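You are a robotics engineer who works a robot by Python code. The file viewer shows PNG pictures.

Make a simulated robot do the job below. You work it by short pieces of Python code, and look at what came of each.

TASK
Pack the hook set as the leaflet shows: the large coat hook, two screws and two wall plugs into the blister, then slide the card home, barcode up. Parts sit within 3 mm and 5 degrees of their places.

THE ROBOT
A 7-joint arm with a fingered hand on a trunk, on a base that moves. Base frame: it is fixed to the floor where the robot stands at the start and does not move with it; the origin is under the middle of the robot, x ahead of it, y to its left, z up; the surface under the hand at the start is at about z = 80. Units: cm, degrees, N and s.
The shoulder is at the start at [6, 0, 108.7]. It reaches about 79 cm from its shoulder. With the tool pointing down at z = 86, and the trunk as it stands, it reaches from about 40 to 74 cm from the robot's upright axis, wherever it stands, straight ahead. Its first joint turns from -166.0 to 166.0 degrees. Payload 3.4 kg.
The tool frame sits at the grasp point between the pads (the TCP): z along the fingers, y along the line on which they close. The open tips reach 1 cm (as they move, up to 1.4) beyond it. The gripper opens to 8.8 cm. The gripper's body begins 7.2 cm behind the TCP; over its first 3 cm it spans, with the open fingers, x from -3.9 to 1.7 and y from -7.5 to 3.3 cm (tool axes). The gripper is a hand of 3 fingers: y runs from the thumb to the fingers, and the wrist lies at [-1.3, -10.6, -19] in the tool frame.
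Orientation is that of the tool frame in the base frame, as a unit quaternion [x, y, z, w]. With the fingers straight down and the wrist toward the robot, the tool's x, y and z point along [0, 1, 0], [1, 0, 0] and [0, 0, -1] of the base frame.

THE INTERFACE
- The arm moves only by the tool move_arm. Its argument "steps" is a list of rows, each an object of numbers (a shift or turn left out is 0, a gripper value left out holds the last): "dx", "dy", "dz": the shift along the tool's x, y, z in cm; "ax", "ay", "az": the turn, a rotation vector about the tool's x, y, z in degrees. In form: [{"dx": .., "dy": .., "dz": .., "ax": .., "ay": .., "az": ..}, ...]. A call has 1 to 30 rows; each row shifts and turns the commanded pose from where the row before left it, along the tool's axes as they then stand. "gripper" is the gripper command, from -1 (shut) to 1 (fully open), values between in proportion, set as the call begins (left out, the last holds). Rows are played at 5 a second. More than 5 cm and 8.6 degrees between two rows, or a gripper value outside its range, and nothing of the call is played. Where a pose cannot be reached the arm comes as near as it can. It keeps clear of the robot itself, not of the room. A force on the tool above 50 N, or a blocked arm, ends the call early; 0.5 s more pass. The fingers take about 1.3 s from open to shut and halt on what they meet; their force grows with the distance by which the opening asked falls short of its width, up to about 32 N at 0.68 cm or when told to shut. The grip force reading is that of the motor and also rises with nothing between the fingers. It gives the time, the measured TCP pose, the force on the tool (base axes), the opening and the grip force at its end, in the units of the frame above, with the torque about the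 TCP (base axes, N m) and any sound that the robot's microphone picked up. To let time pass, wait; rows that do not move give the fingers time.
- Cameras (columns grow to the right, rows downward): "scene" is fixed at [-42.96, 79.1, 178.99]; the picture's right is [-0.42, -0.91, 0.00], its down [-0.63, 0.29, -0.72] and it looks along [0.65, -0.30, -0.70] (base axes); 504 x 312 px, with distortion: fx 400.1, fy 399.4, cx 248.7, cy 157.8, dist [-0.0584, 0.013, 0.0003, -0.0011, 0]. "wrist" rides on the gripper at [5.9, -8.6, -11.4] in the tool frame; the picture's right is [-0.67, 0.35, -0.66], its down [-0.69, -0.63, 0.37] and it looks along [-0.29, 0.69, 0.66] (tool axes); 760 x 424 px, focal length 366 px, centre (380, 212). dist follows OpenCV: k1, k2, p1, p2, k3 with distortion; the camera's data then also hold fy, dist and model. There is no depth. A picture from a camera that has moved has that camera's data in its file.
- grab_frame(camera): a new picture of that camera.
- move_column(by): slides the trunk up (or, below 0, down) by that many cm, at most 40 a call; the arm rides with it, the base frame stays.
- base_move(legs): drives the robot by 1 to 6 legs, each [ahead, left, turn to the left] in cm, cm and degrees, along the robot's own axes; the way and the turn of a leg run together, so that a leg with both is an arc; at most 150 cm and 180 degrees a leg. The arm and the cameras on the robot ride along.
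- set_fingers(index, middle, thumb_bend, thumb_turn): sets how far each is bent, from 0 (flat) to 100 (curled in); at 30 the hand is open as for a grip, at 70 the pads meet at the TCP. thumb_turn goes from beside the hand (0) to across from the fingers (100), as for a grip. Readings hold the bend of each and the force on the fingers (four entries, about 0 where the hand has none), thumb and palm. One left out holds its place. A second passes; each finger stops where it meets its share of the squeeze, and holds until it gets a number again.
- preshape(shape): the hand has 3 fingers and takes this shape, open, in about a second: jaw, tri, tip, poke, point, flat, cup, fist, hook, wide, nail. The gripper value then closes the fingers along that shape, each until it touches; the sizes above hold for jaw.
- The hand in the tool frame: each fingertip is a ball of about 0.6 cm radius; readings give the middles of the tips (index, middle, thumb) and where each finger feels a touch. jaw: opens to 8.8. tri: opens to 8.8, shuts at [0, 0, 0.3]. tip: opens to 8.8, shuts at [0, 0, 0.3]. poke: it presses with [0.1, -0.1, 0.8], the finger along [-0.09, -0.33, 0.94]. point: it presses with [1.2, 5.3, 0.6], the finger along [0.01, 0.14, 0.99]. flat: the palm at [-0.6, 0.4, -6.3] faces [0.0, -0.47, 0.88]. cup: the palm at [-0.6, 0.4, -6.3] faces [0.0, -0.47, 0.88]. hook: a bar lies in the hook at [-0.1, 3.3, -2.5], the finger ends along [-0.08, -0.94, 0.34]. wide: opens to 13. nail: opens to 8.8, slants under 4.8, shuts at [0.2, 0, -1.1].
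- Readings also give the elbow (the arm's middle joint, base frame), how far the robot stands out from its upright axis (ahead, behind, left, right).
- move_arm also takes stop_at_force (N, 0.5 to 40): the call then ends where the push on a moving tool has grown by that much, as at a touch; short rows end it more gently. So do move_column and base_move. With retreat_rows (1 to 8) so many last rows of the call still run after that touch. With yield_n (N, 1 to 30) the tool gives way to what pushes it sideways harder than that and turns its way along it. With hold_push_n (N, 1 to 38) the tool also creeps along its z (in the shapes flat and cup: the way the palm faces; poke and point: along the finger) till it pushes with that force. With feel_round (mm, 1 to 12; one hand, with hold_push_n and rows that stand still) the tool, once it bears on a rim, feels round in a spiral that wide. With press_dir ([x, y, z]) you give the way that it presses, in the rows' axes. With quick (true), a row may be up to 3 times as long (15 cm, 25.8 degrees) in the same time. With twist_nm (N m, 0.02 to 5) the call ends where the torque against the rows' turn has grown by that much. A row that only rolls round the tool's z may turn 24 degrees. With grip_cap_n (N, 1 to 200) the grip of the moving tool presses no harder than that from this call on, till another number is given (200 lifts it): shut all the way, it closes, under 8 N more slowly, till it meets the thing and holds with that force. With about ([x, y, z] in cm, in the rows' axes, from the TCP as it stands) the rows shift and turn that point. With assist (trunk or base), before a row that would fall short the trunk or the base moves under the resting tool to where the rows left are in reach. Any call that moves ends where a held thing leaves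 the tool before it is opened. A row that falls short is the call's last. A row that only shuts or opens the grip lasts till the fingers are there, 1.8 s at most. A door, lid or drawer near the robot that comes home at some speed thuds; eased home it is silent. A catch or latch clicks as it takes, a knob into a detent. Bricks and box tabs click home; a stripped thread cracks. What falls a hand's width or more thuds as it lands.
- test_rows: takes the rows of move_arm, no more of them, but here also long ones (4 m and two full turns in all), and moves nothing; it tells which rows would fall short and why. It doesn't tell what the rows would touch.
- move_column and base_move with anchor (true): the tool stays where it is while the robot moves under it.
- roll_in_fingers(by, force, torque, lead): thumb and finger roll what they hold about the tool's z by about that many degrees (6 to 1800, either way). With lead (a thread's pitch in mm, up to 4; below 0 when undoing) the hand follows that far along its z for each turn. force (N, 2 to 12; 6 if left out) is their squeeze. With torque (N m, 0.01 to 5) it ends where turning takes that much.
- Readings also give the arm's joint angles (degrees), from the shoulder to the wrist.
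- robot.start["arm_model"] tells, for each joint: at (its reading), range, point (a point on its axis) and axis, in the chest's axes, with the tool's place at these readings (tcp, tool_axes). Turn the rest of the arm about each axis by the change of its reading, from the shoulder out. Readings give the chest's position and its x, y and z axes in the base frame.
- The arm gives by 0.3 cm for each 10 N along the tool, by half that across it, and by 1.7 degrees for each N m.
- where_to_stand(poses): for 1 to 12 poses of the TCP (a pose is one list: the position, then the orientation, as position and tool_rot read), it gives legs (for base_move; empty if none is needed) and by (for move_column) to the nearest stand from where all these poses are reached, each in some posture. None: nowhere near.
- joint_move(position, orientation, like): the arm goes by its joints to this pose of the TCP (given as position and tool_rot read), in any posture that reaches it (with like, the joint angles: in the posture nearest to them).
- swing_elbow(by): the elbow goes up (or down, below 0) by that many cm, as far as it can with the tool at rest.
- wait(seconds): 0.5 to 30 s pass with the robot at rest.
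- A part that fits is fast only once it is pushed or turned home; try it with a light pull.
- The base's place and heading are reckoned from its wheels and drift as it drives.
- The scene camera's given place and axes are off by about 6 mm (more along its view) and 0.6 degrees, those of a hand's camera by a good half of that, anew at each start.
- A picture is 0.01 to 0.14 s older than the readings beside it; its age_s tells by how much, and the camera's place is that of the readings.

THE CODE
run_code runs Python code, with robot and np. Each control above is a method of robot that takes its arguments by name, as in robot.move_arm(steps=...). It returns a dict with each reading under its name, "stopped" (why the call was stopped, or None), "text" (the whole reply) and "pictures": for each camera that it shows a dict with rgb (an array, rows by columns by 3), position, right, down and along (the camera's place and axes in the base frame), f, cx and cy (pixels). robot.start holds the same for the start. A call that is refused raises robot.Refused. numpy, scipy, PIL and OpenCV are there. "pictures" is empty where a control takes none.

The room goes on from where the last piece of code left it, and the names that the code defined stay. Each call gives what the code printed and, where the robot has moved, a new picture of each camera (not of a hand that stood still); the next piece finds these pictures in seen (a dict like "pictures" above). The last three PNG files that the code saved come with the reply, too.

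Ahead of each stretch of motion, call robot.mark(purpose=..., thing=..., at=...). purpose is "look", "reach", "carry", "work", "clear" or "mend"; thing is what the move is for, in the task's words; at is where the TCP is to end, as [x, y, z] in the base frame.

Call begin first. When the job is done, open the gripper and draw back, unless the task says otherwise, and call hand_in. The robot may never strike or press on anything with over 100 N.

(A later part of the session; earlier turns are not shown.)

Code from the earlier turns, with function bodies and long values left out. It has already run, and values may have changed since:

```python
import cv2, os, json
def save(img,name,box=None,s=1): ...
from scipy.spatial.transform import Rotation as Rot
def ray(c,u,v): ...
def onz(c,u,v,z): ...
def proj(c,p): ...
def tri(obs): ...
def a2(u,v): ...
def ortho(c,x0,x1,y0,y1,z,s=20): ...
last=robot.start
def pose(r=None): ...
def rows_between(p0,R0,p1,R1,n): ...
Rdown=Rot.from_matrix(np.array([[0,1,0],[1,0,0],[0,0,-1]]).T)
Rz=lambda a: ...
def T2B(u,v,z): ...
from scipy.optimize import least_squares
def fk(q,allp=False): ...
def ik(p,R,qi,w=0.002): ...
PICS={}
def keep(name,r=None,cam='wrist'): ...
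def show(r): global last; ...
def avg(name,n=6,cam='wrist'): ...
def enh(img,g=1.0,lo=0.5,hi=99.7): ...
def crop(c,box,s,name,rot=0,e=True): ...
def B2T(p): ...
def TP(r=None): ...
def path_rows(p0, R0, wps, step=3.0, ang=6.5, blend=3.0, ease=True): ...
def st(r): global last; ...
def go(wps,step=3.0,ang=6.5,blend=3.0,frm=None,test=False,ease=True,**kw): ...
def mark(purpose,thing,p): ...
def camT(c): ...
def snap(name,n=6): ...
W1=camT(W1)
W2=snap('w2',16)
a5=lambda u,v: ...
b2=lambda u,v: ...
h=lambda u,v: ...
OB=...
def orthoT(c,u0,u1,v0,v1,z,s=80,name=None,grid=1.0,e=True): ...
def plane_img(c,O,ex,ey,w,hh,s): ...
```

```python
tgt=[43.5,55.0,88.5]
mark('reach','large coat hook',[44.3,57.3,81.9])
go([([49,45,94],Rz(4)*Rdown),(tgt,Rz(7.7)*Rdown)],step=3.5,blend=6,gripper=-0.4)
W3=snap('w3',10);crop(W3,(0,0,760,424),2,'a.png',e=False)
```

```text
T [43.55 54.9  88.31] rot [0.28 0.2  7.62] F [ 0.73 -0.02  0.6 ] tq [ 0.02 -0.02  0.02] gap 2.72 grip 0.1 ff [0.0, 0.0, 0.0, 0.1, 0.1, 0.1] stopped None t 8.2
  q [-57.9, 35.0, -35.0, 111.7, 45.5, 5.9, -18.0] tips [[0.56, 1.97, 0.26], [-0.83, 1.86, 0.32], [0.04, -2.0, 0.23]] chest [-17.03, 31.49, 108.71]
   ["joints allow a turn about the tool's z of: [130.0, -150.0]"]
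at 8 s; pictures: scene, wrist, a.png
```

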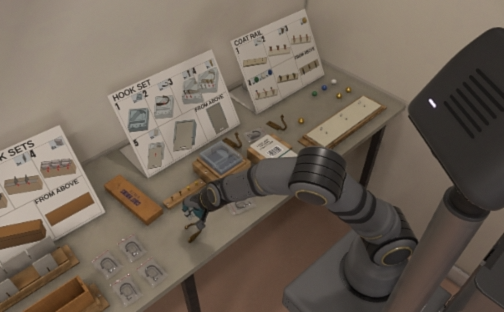

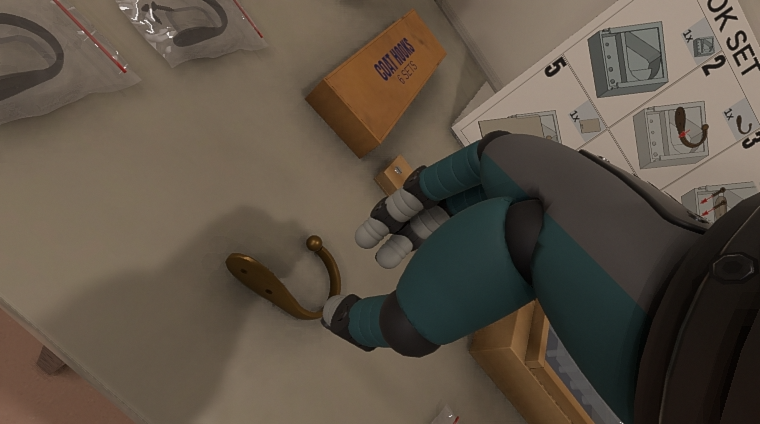

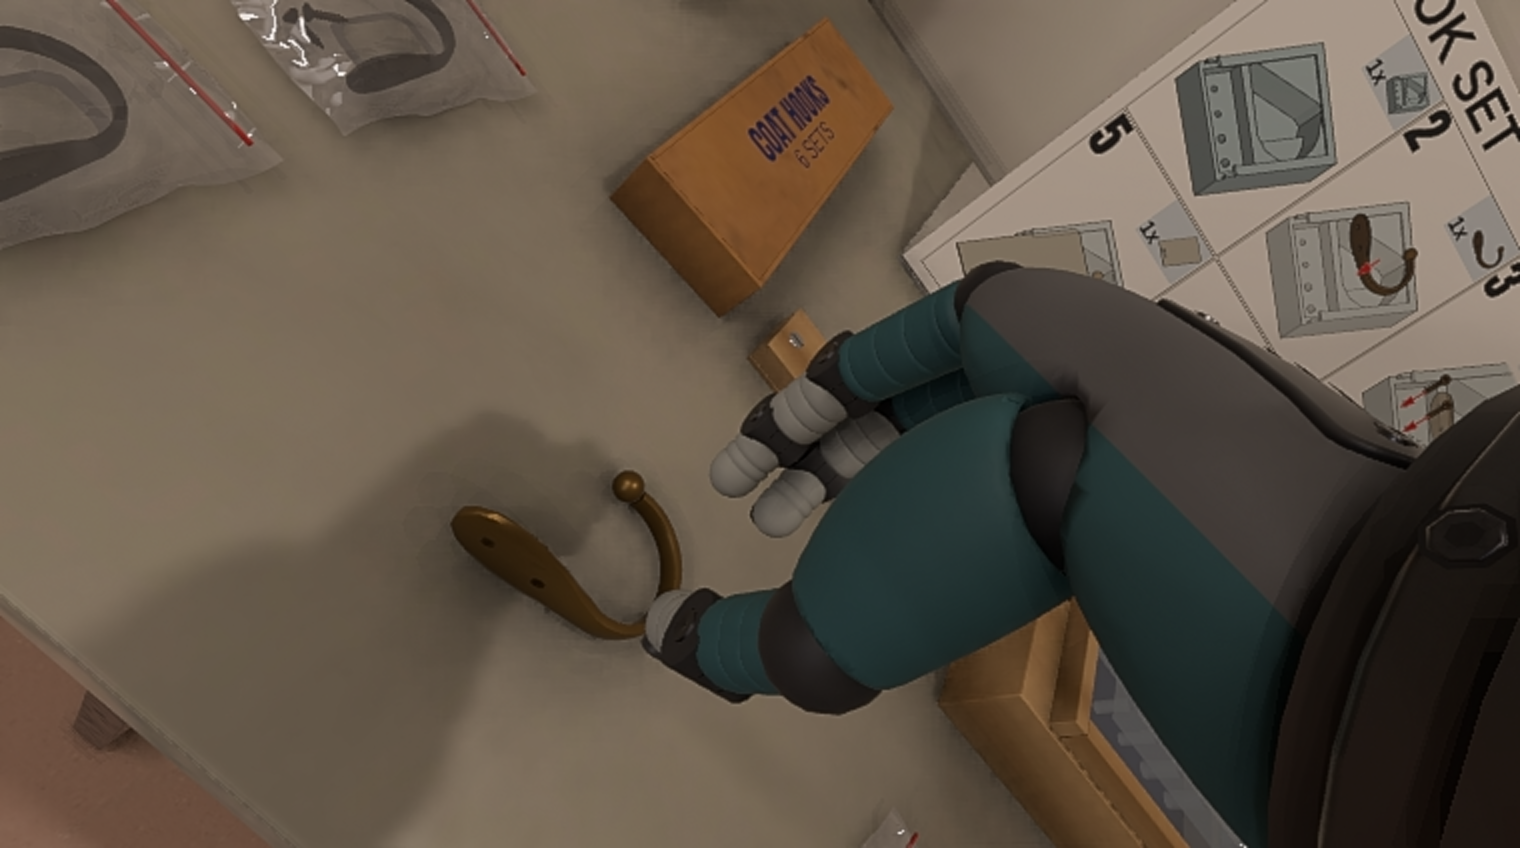

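```python
def zoom(c,box,s,name=None,pts=None,grid=10,e=True,g=1.0):
    x0,y0,x1,y1=box
    im=np.asarray(c['rgb'],np.float32)[y0:y1,x0:x1]
    im=cv2.resize(im,None,fx=s,fy=s,interpolation=cv2.INTER_CUBIC)
    im=(enh(im,g) if e else np.clip(im,0,255)).astype(np.uint8).copy()
    f=lambda u,v:(int(round((u-x0+.5)*s-.5)),int(round((v-y0+.5)*s-.5)))
    if grid:
        for u in range(-(-x0//grid)*grid,x1,grid):
            cv2.putText(im,str(u),(f(u,0)[0]-12,12),0,0.42,(0,255,255),1)
            for v in range(-(-y0//grid)*grid,y1,grid): cv2.drawMarker(im,f(u,v),(0,255,255),cv2.MARKER_CROSS,3,1)
        for v in range(-(-y0//grid)*grid,y1,grid): cv2.putText(im,str(v),(2,f(0,v)[1]+4),0,0.42,(0,255,255),1)
    if pts is not None:
        for u,v in pts: cv2.circle(im,f(u,v),1,(255,0,0),-1)
    if name: save(im,name)
    return im
def tipsW(r=None):
    r=r or last;p,R=TP(r);return p+R.apply(np.array(r['fingertips']))
def circ(c,p,rad,n=40):
    d=np.array(p)-c['position'];L=np.linalg.norm(d);d/=L
    a=np.cross(d,[0.3,0.2,1]);a/=np.linalg.norm(a);b=np.cross(d,a);t=np.linspace(0,2*np.pi,n,endpoint=False)
    return proj(c,np.array(p)+rad*(np.outer(np.cos(t),a)+np.outer(np.sin(t),b)))
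W3['tips']=np.array(last['fingertips'])
pts=np.vstack([circ(W3,p,0.6) for p in tipsW()])
zoom(W3,(215,200,425,340),7,'a.png',pts,g=0.7)
zoom(W1,(80,130,190,195),12,'b.png',g=0.7)
p,R=W3['tcp'];print(R.inv().apply(W3['position']-p),[R.inv().apply(W3[k]) for k in ['right','down','along']])
p,R=W2['tcp'];print(R.inv().apply(W2['position']-p))
p,R=W1['tcp'];print(R.inv().apply(W1['position']-p))
```

```text
[  5.89  -8.51 -11.56] [array([-0.67,  0.35, -0.66]), array([-0.69, -0.63,  0.36]), array([-0.29,  0.69,  0.66])]
[  5.62  -8.7  -11.57]
[  5.88  -8.56 -11.36]
at 8 s; pictures: a.png, b.png
```

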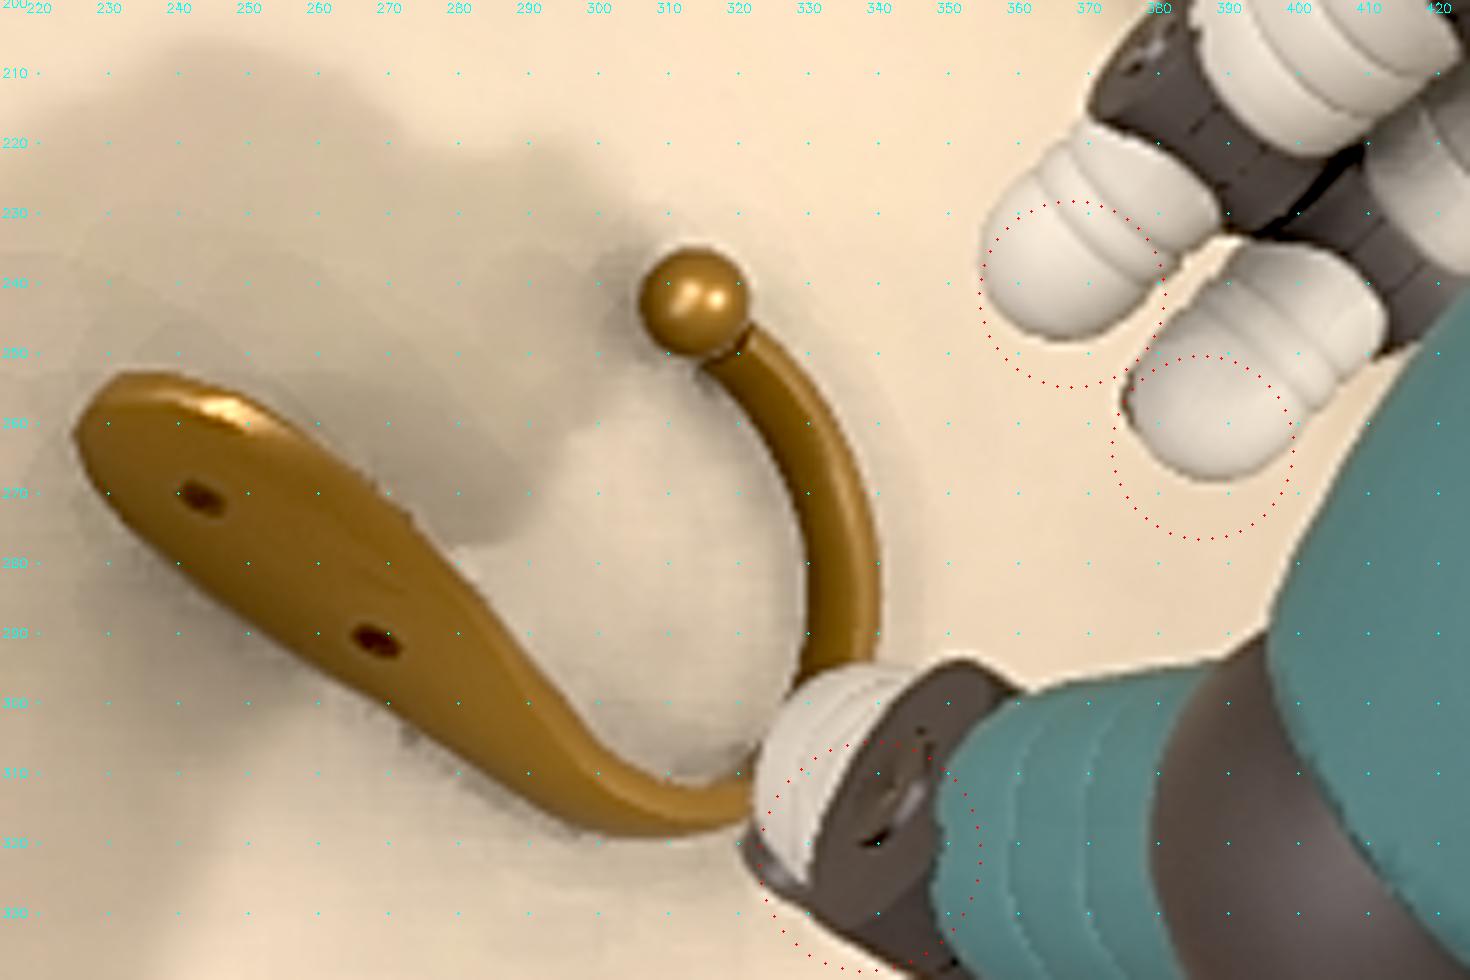

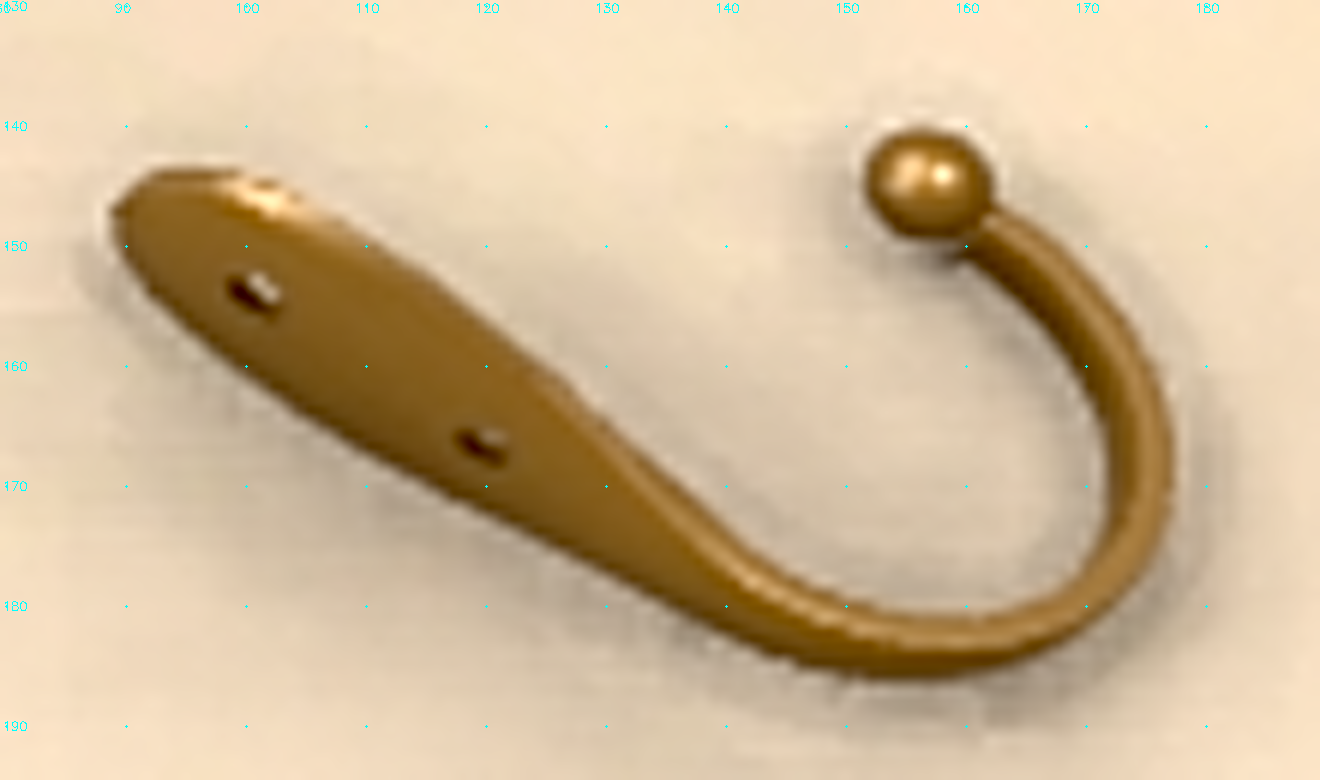

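```python
g=robot.grab_frame(camera='wrist');print(g['text']);print({k:v for k,v in g.items() if k not in('pictures','text')})
print({k:v for k,v in g['pictures']['wrist'].items() if k!='rgb'})
print(last['position'],last['tool_rot'])
for n in ['w1','w2','w3']:
    c=PICS[n];p,R=c['tcp']
    M=np.array([R.inv().apply(c[k]) for k in ['right','down','along']])
    with np.printoptions(precision=4): print(n,M.ravel())
```

```text
taken
{'stopped': None, 'taken': ''}
{'position': array([14.53, 67.21, 99.93]), 'right': array([ 0.6 , -0.46,  0.65]), 'down': array([-0.28, -0.89, -0.36]), 'along': array([ 0.75,  0.04, -0.66]), 'f': 366.1, 'cx': 380.0, 'cy': 212.0, 'age_s': 0.035}
[24.68, 65.58, 88.31] [0.534, 0.845, 0.0, -0.003]
w1 [-0.6699  0.3482 -0.6558 -0.685  -0.6308  0.3646 -0.2867  0.6934  0.6611]
w2 [-0.6706  0.3476 -0.6553 -0.6853 -0.6283  0.368  -0.2838  0.696   0.6596]
w3 [-0.6689  0.348  -0.6568 -0.6853 -0.6311  0.3636 -0.288   0.6934  0.6605]
at 8 s; pictures: none, as the robot has not moved
```

```python
def patches(items,name,r=12,s=12,cols=5,g=1.0):
    T=[]
    for lab,n,u,v in items:
        c=PICS[n];ui,vi=int(round(u)),int(round(v))
        im=np.pad(np.asarray(c['rgb'],np.float32),((40,40),(40,40),(0,0)),mode='edge')[vi-r+40:vi+r+41,ui-r+40:ui+r+41]
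        im=enh(cv2.resize(im,None,fx=s,fy=s,interpolation=cv2.INTER_CUBIC),g).astype(np.uint8).copy()
        x,y=int(round((u-ui+r+.5)*s-.5)),int(round((v-vi+r+.5)*s-.5))
        for k in range(-4,5):
            if k: cv2.circle(im,(x+k*2*s,y),1,(0,255,255),-1);cv2.circle(im,(x,y+k*2*s),1,(0,255,255),-1)
        cv2.circle(im,(x,y),2,(255,0,0),-1)
        cv2.putText(im,'%s %s %.1f,%.1f'%(lab,n,u,v),(2,14),0,0.5,(0,255,0),1);T.append(im)
    while len(T)%cols: T.append(np.zeros_like(T[0]))
    save(np.vstack([np.hstack(T[i:i+cols]) for i in range(0,len(T),cols)]),name)
OB.update({
'hball':[('w1',156.8,144.7),('w3',313.7,242.6)],
'hh1':[('w1',100.8,153.8),('w3',243.2,270.8)],
'hh2':[('w1',119.7,166.6),('w3',268.2,291.1)],
'rackscrewL':[('w1',*b2(150,112)),('w3',*h(796,341))],
'boxA':[('w1',*h(306,110)),('w3',*h(611,197))],
'boxB':[('w1',*h(404,190)),('w3',*h(722,316))],
'boxC':[('w1',*h(575,35)),('w3',*h(893,106))],
'leafG':[('w1',*h(814,133)),('w3',*h(1215,257))],
'leafH':[('w1',*h(588,149)),('w3',*h(903,257))],
})
OB['nestFLtop'].append(('w3',*h(1021,694)))
OB['nestFLbot']=[('w1',*b2(457,693)),('w2',*h(117,533)),('w3',*h(940,700))]
it=[(k,*o) for k in OB for o in OB[k]]
patches(it[:25],'a.png');patches(it[25:],'b.png')
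```

```text
at 8 s; pictures: a.png, b.png
```

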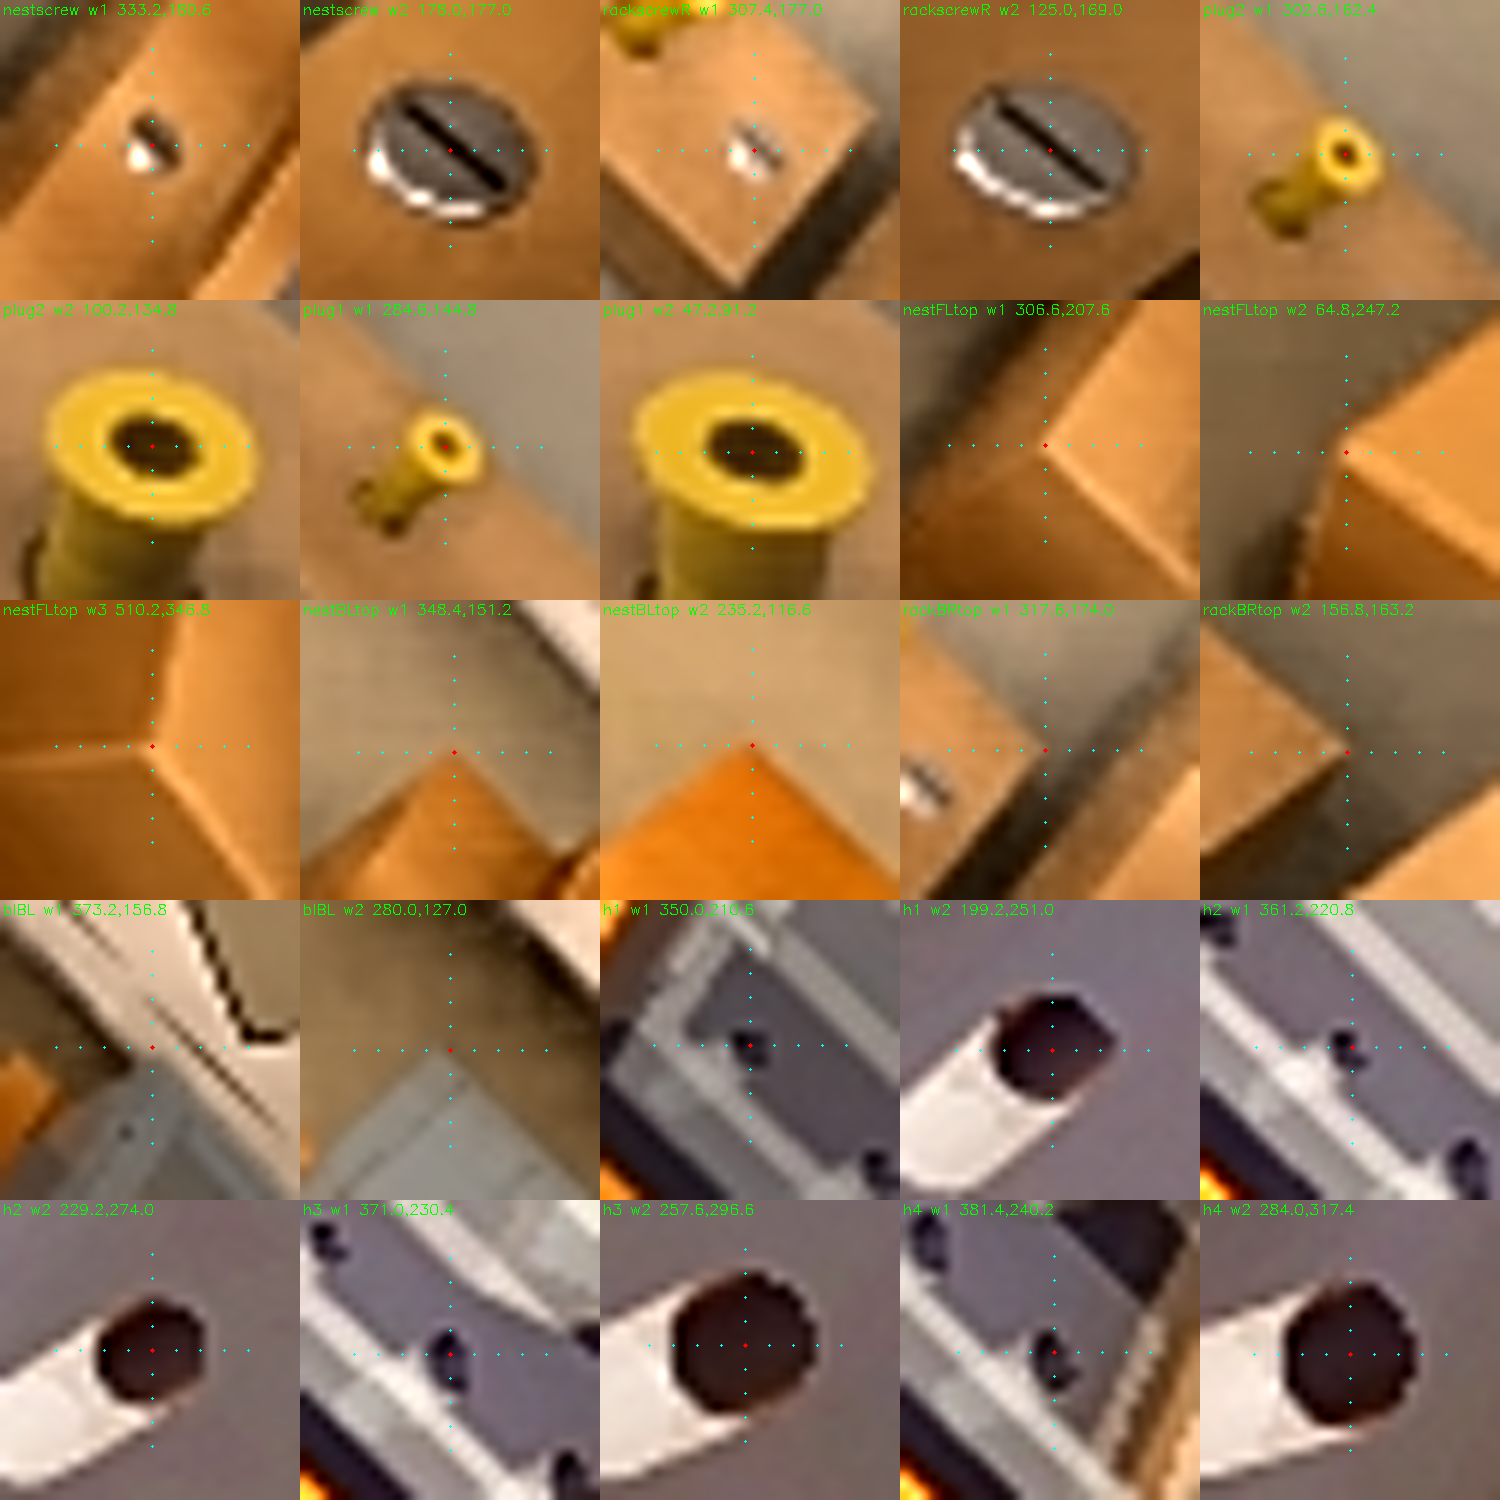

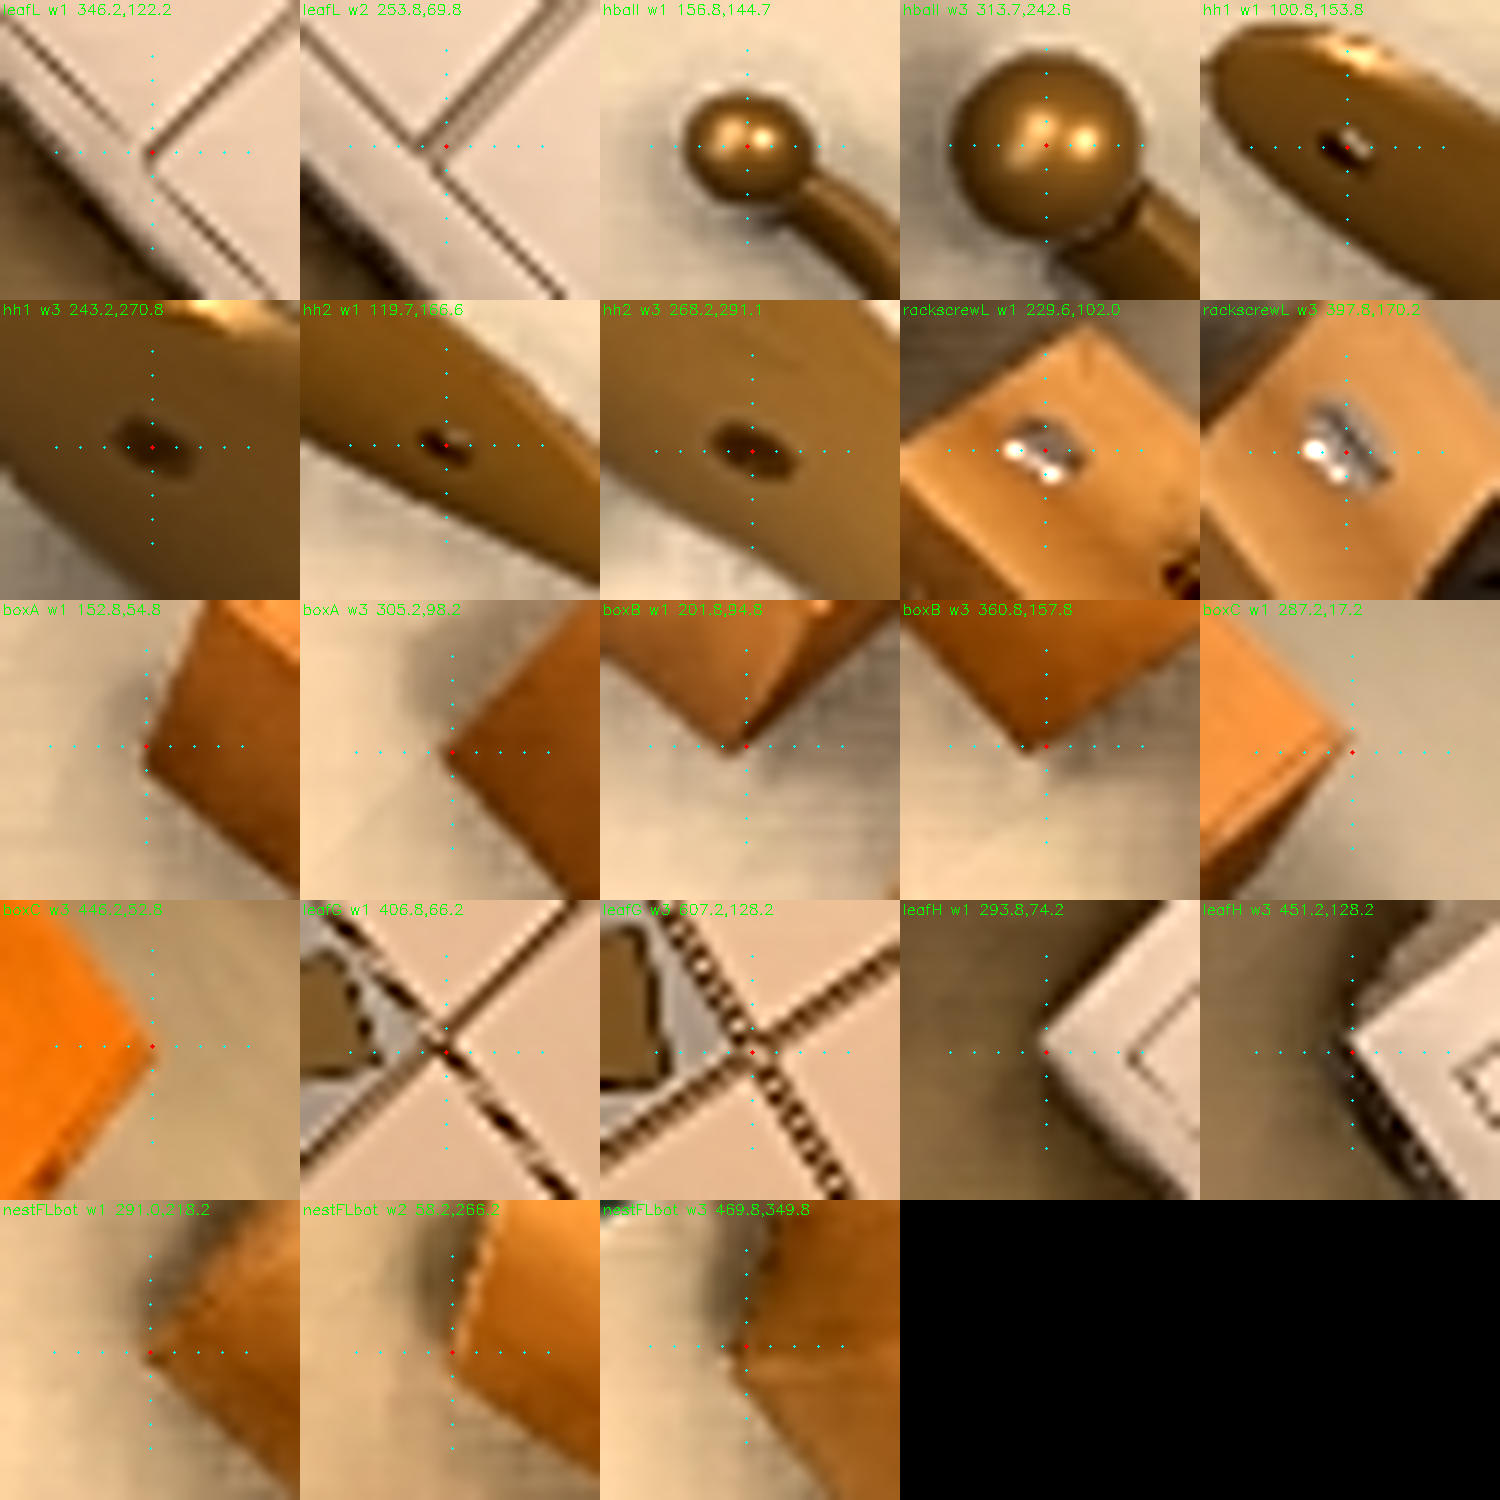

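```python
def adj(k,n,du,dv):
    OB[k]=[(a,u+du,v+dv) if a==n else (a,u,v) for a,u,v in OB[k]]
adj('leafL','w2',-1.4,.8);adj('leafL','w1',-.3,.3);adj('boxA','w1',-.2,1.6);adj('boxA','w3',-.8,0);adj('boxB','w1',-1.2,1);adj('boxB','w3',-1.3,.8)
adj('boxC','w1',0,-1.1);adj('boxC','w3',.5,.7);adj('leafG','w1',-.3,-.2);adj('leafH','w1',-.6,-.8);adj('leafH','w3',-.2,-.9)
adj('blBL','w1',-.5,.8);adj('blBL','w2',-.2,.4);adj('rackscrewR','w2',-.3,.1);adj('plug1','w2',.1,-.1);adj('nestscrew','w2',-.1,.2);adj('nestscrew','w1',.1,0);adj('rackscrewL','w3',0,-.4)
adj('nestFLtop','w2',.4,.2);adj('rackBRtop','w2',0,-.4);adj('hball','w1',.1,.2)
del OB['nestFLbot']
CP=np.array([5.9,-8.6,-11.4]);CM=np.array([[-0.6699,0.3482,-0.6558],[-0.685,-0.6308,0.3646],[-0.2867,0.6934,0.6611]]).T
CR=Rot.from_matrix(CM)
def prior(c):
    p,R=c['tcp'];Rc=Rot.from_matrix(np.array([c['right0'],c['down0'],c['along0']]).T)*CR.inv()
    Rm=Rot.concatenate([R,Rc]).mean();pc=c['position0']-Rc.apply(CP)
    return (p+pc)/2,Rm
def init(c):
    if 'position0' not in c:
        for k in ['position','right','down','along']: c[k+'0']=np.array(c[k]).copy()
        c['prior']=prior(c)
def mkcam(p,R,m):
    Rc=(R*CR*Rot.from_rotvec(np.radians(m[3:6]))).as_matrix()
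    return dict(position=p+R.apply(CP+m[:3]),right=Rc[:,0],down=Rc[:,1],along=Rc[:,2],f=366.1,cx=380.-.5+m[6],cy=212.-.5+m[7])
TIPOBS=[([0.56,1.97,0.26],366.6,236.3),([-0.83,1.86,0.32],388.0,256.2)]
SAME=[(2,['h1','h2','h3','h4'],.02),(2,['plug1','plug2'],.02),(2,['rackscrewL','rackscrewR'],.02),(2,['nestFLtop','nestBLtop'],.05),(2,['boxA','boxB'],.03)]
FIX=[]
WT={'h1':.5,'h2':.5,'h3':.5,'h4':.5}
MOUNT=np.zeros(8);PTS={}
def BA(verbose=True,tipw=0.5):
    global MOUNT
    views=sorted({o[0] for k in OB for o in OB[k]});keys=list(OB)
    for n in views: init(PICS[n])
    X0=np.array([PTS[k] if k in PTS else tri([(PICS[n],u,v) for n,u,v in OB[k]])[0] for k in keys])
    nv=len(views);ki={k:i for i,k in enumerate(keys)}
    byv={n:(np.array([ki[k] for k in keys for o in OB[k] if o[0]==n]),np.array([o[1:3] for k in keys for o in OB[k] if o[0]==n]),np.array([WT.get(k,1.) for k in keys for o in OB[k] if o[0]==n])) for n in views}
    def unpack(x):
        m=x[:8];D=x[8:8+6*nv].reshape(nv,6);X=x[8+6*nv:].reshape(-1,3);cams={};T={}
        for i,n in enumerate(views):
            p,R=PICS[n]['prior'];T[n]=(p+D[i,:3],Rot.from_rotvec(np.radians(D[i,3:]))*R);cams[n]=mkcam(*T[n],m)
        return m,D,X,cams,T
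    def f(x):
        m,D,X,cams,T=unpack(x);res=[m[:3]/.25,m[3:6]/.3,m[6:]/.3,(D[:,:3]/.08).ravel(),(D[:,3:]/.15).ravel()]
        for n in views:
            i,uv,w=byv[n];res.append(((proj(cams[n],X[i])-uv)*w[:,None]).ravel()/.35)
        c0=mkcam(np.zeros(3),Rot.identity(),m)
        for p,u,v in TIPOBS: res.append((proj(c0,p)[0]-[u,v])*tipw)
        for ax,ks,s in SAME:
            z=X[[ki[k] for k in ks],ax];res.append((z-z.mean())/s)
        for k,ax,val,s in FIX: res.append([(X[ki[k],ax]-val)/s])
        return np.concatenate(res)
    s=least_squares(f,np.r_[MOUNT,np.zeros(6*nv),X0.ravel()],loss='soft_l1',f_scale=2.)
    m,D,X,cams,T=unpack(s.x);MOUNT=m
    for n in views: PICS[n].update(cams[n]);PICS[n]['fit']=T[n]
    for k in keys: PTS[k]=X[ki[k]]
    cov=np.linalg.inv(s.jac.T@s.jac);sd=np.sqrt(np.diag(cov))
    print('cost',round(s.cost,1),'mount',m,'sd',sd[:6])
    for i,n in enumerate(views):
        if verbose or i>=nv-2: print(n,D[i],T[n][0])
    for k in keys:
        if verbose is True or (verbose and k in verbose): print(k,PTS[k],sd[8+6*nv+3*ki[k]:][:3],[tuple(np.round(proj(cams[n],PTS[k])[0]-[u,v],1).tolist()) for n,u,v in OB[k]])
    c0=mkcam(np.zeros(3),Rot.identity(),m);print('tips',[tuple(np.round(proj(c0,p)[0]-[u,v],1).tolist()) for p,u,v in TIPOBS])
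BA(tipw=0.0);BA()
```

```text
cost 6.2 mount [-0.07 -0.   -0.   -0.18  0.15 -0.4  -0.02 -0.02] sd [0.25 0.25 0.25 0.21 0.2  0.22]
w1 [-0.05 -0.03  0.01 -0.11  0.06 -0.03] [ 33.84  41.05 108.08]
w2 [-0.01  0.02 -0.04  0.01 -0.04  0.04] [56.47 30.43 94.29]
w3 [0.06 0.   0.03 0.   0.01 0.  ] [43.65 54.89 88.42]
nestscrew [60.03 39.26 84.17] [0.3  0.28 0.31] [(0.0, -0.0), (-0.0, 0.0)]
rackscrewR [59.56 41.85 81.58] [0.3  0.28 0.3 ] [(0.2, -0.1), (-0.1, 0.0)]
plug2 [59.58 43.76 82.91] [0.3  0.28 0.29] [(-0.0, -0.0), (0.0, 0.0)]
plug1 [59.55 46.96 82.91] [0.3  0.29 0.29] [(0.0, -0.1), (-0.0, 0.0)]
nestFLtop [53.55 39.91 84.08] [0.28 0.27 0.28] [(-0.3, -0.0), (0.0, 0.0), (0.1, -0.0)]
nestBLtop [66.61 40.07 84.08] [0.32 0.29 0.29] [(-0.0, -0.0), (0.0, 0.0)]
rackBRtop [61.23 41.07 81.65] [0.31 0.29 0.32] [(0.0, -0.1), (-0.0, 0.0)]
blBL [66.   37.36 87.15] [0.36 0.29 0.34] [(0.1, -0.3), (-0.0, 0.1)]
h1 [56.53 35.54 86.08] [0.29 0.28 0.33] [(0.5, 0.1), (-0.1, -0.1)]
h2 [56.57 33.58 86.08] [0.29 0.28 0.33] [(-0.1, 0.0), (0.0, -0.0)]
h3 [56.59 31.59 86.08] [0.29 0.28 0.33] [(0.3, 0.6), (-0.1, -0.2)]
h4 [56.61 29.63 86.08] [0.3  0.29 0.33] [(-0.1, 0.5), (-0.0, -0.2)]
leafL [74.17 42.74 81.38] [0.42 0.31 0.37] [(-0.2, 0.4), (0.1, -0.2)]
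hball [48.49 55.98 80.73] [0.3  0.27 0.31] [(0.0, -0.1), (-0.0, 0.0)]
hh1 [43.33 57.8  81.62] [0.29 0.27 0.32] [(-0.1, 0.2), (0.1, -0.1)]
hh2 [43.71 56.06 81.33] [0.29 0.27 0.31] [(0.0, -0.0), (-0.0, 0.0)]
rackscrewL [59.33 55.23 81.59] [0.32 0.28 0.3 ] [(0.1, 0.1), (-0.1, -0.0)]
boxA [57.17 64.29 80.26] [0.33 0.29 0.32] [(-0.0, -0.1), (0.0, 0.1)]
boxB [57.89 57.98 80.26] [0.32 0.29 0.32] [(0.0, 0.1), (-0.0, -0.0)]
boxC [79.52 60.51 82.93] [0.44 0.32 0.36] [(0.0, 0.2), (0.0, -0.1)]
leafG [80.87 42.72 92.62] [0.4  0.32 0.33] [(0.0, -0.1), (-0.0, 0.1)]
leafH [73.54 53.66 80.82] [0.39 0.31 0.35] [(0.0, -0.0), (-0.0, 0.0)]
tips [(2.0, 0.3), (-0.8, 2.6)]
cost 7.1 mount [-0.13 -0.03  0.   -0.19  0.16 -0.38 -0.02 -0.02] sd [0.12 0.17 0.18 0.21 0.19 0.22]
w1 [-0.04 -0.02  0.01 -0.11  0.06 -0.02] [ 33.85  41.05 108.08]
w2 [-0.01  0.02 -0.04  0.01 -0.04  0.04] [56.47 30.43 94.29]
w3 [0.06 0.   0.03 0.   0.   0.01] [43.65 54.89 88.43]
nestscrew [60.   39.19 84.17] [0.22 0.13 0.26] [(0.0, -0.0), (-0.0, 0.0)]
rackscrewR [59.53 41.78 81.58] [0.21 0.13 0.24] [(0.2, -0.1), (-0.1, 0.0)]
plug2 [59.55 43.7  82.91] [0.21 0.13 0.23] [(-0.0, -0.0), (0.0, 0.0)]
plug1 [59.52 46.9  82.91] [0.22 0.14 0.23] [(0.0, -0.1), (-0.0, 0.0)]
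nestFLtop [53.52 39.85 84.08] [0.2  0.13 0.22] [(-0.3, -0.0), (0.0, 0.0), (0.1, -0.0)]
nestBLtop [66.58 40.01 84.08] [0.24 0.14 0.23] [(-0.0, -0.0), (0.0, 0.0)]
rackBRtop [61.2  41.   81.65] [0.23 0.14 0.26] [(0.0, -0.1), (-0.0, 0.0)]
blBL [65.97 37.29 87.15] [0.3  0.14 0.29] [(0.1, -0.3), (-0.0, 0.1)]
h1 [56.49 35.48 86.08] [0.21 0.14 0.27] [(0.5, 0.1), (-0.1, -0.1)]
h2 [56.54 33.51 86.08] [0.21 0.14 0.27] [(-0.1, 0.0), (0.0, -0.0)]
h3 [56.55 31.53 86.08] [0.21 0.15 0.27] [(0.3, 0.6), (-0.1, -0.2)]
h4 [56.58 29.57 86.08] [0.22 0.16 0.27] [(-0.1, 0.5), (-0.0, -0.2)]
leafL [74.14 42.67 81.38] [0.36 0.16 0.32] [(-0.2, 0.4), (0.1, -0.2)]
hball [48.47 55.92 80.73] [0.22 0.12 0.26] [(0.0, -0.1), (-0.0, 0.0)]
hh1 [43.31 57.74 81.63] [0.21 0.12 0.28] [(-0.1, 0.2), (0.1, -0.1)]
hh2 [43.69 56.   81.33] [0.21 0.12 0.26] [(0.0, -0.0), (-0.0, 0.0)]
rackscrewL [59.3  55.16 81.59] [0.24 0.13 0.24] [(0.1, 0.1), (-0.1, -0.0)]
boxA [57.15 64.22 80.26] [0.26 0.15 0.26] [(-0.0, -0.1), (0.0, 0.1)]
boxB [57.86 57.92 80.26] [0.25 0.13 0.26] [(0.0, 0.1), (-0.0, -0.0)]
boxC [79.49 60.44 82.93] [0.4  0.18 0.3 ] [(0.0, 0.2), (0.0, -0.1)]
leafG [80.84 42.65 92.62] [0.35 0.18 0.26] [(0.0, -0.1), (-0.0, 0.1)]
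leafH [73.51 53.6  80.82] [0.33 0.16 0.29] [(0.0, -0.0), (-0.0, 0.0)]
tips [(1.5, -1.0), (-1.4, 1.2)]
at 8 s; pictures: none, as the robot has not moved
```

```python
A,B,C=PTS['hh1'],PTS['hh2'],PTS['hball']
ea=(B-A)/np.linalg.norm(B-A);nz=np.cross(ea,C-A);nz/=np.linalg.norm(nz);eb=np.cross(nz,ea)
print(ea,eb,nz,(C-A)@ea,(C-A)@eb,np.degrees(np.arctan2(ea[0],-ea[1])))
def plane_grid(c,O,ex,ey,x0,x1,y0,y1,s=90,g=0.7,grid=1.):
    im=plane_img(c,np.array(O)+x0*np.array(ex)+y0*np.array(ey),ex,ey,x1-x0,y1-y0,s);im=enh(im,g).astype(np.uint8).copy()
    for x in np.arange(np.ceil(x0),x1,grid):
        X=int(round((x-x0)*s));cv2.putText(im,'%g'%x,(X-5,12),0,.45,(0,255,255),1)
        for y in np.arange(np.ceil(y0),y1,grid): cv2.drawMarker(im,(X,int(round((y1-y)*s))),(0,255,255),cv2.MARKER_CROSS,5,1)
    for y in np.arange(np.ceil(y0),y1,grid): cv2.putText(im,'%g'%y,(2,int(round((y1-y)*s))+4),0,.45,(0,255,255),1)
    return im
im=np.hstack([plane_grid(c,A,ea,eb,-2,6.5,-1.5,6) for c in (W1,W3)]);im2=np.hstack([plane_grid(c,A,ea,nz,-2,6.5,-2,2.5) for c in (W1,W3)])
save(np.vstack([im,im2]),'a.png')
orthoT(W2,52,68,26,40,86.9,80,'b.png');print(W2['position'])
```

```text
[ 0.21 -0.96 -0.17] [ 0.97  0.23 -0.09] [ 0.12 -0.14  0.98] 2.995477905834052 4.670612852903662 12.390148489026595
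[ 47.93  36.28 105.72]
at 8 s; pictures: a.png, b.png
```

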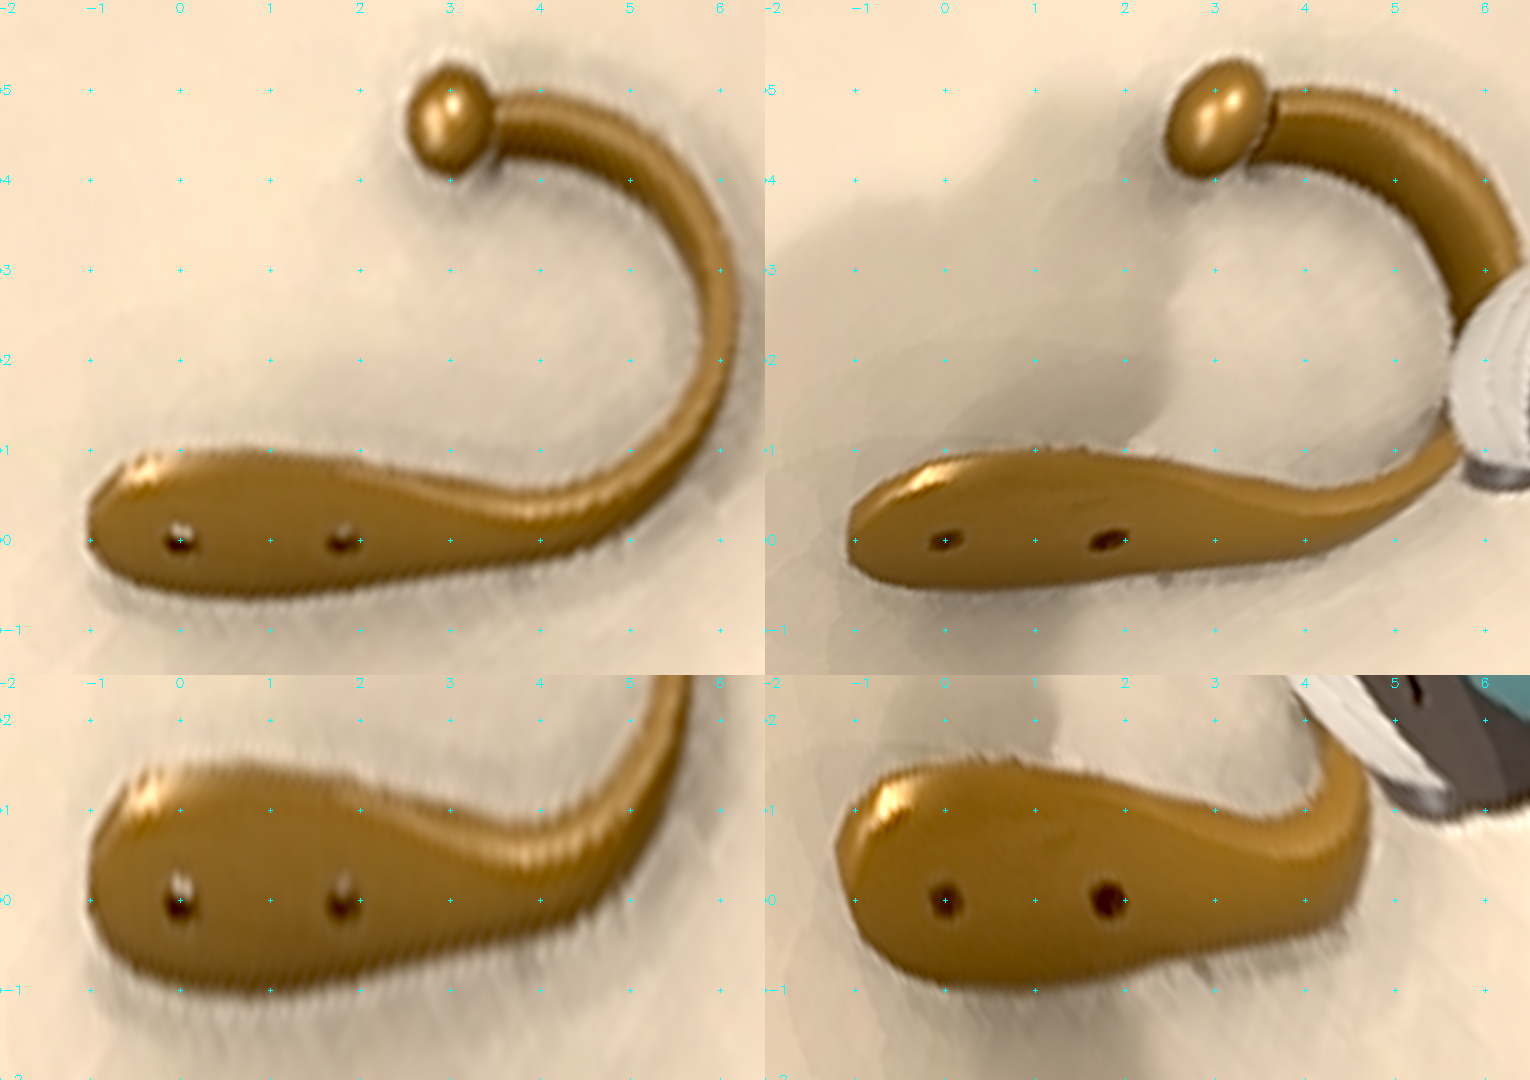

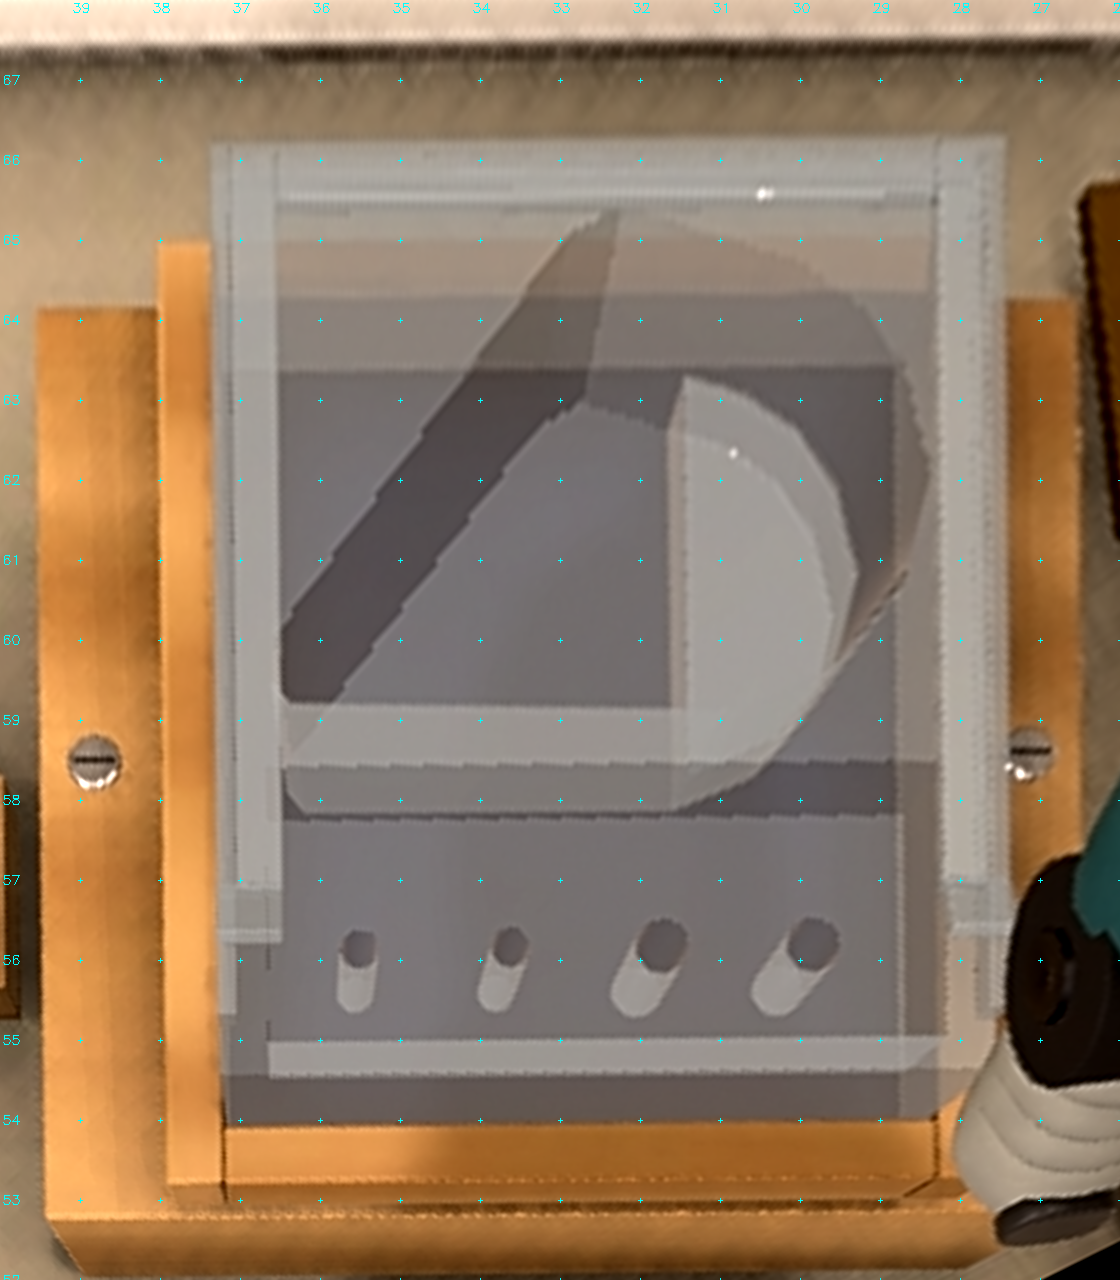

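```python
Rh=Rot.from_matrix(np.array([-ea,eb,-nz]).T)
G=A+0.9*ea+0.2*eb+0.95*nz
print(G,np.degrees((Rh*Rdown.inv()).as_rotvec()))
mark('reach','large coat hook',G)
go([(G+nz*3,Rh),(G,Rh)],step=1.5,ang=4,blend=1.5,frm=W3['fit'])
W4=snap('w4',6);W4['tips']=np.array(last['fingertips']);init(W4);W4.update(mkcam(*W4['prior'],MOUNT))
print(W4['prior'][0])
zoom(W4,(260,180,470,360),6,'a.png',np.vstack([proj(W4,[A,B,C])]+[circ(W4,W4['prior'][0]+W4['prior'][1].apply(t),.6) for t in W4['tips']]),g=.7);
```

```text
[43.8  56.78 82.39] [ 8.95  6.01 12.77]
T [43.84 56.86 82.28] rot [ 8.62  6.14 12.65] F [ 0.19 -0.38  0.1 ] tq [ 0.    0.   -0.02] gap 2.72 grip 0.1 ff [0.0, 0.0, 0.0, 0.0, 0.1, 0.1] stopped None t 9.8
  q [-20.3, 41.7, 3.8, 105.1, 46.5, 0.4, -34.3] tips [[0.56, 1.97, 0.26], [-0.83, 1.86, 0.32], [0.04, -2.0, 0.23]] chest [-17.0, 31.49, 108.71]
   ["joints allow a turn about the tool's z of: [0.0, -120.0]"]
[43.81 56.82 82.28]
at 10 s; pictures: scene, wrist, a.png
```

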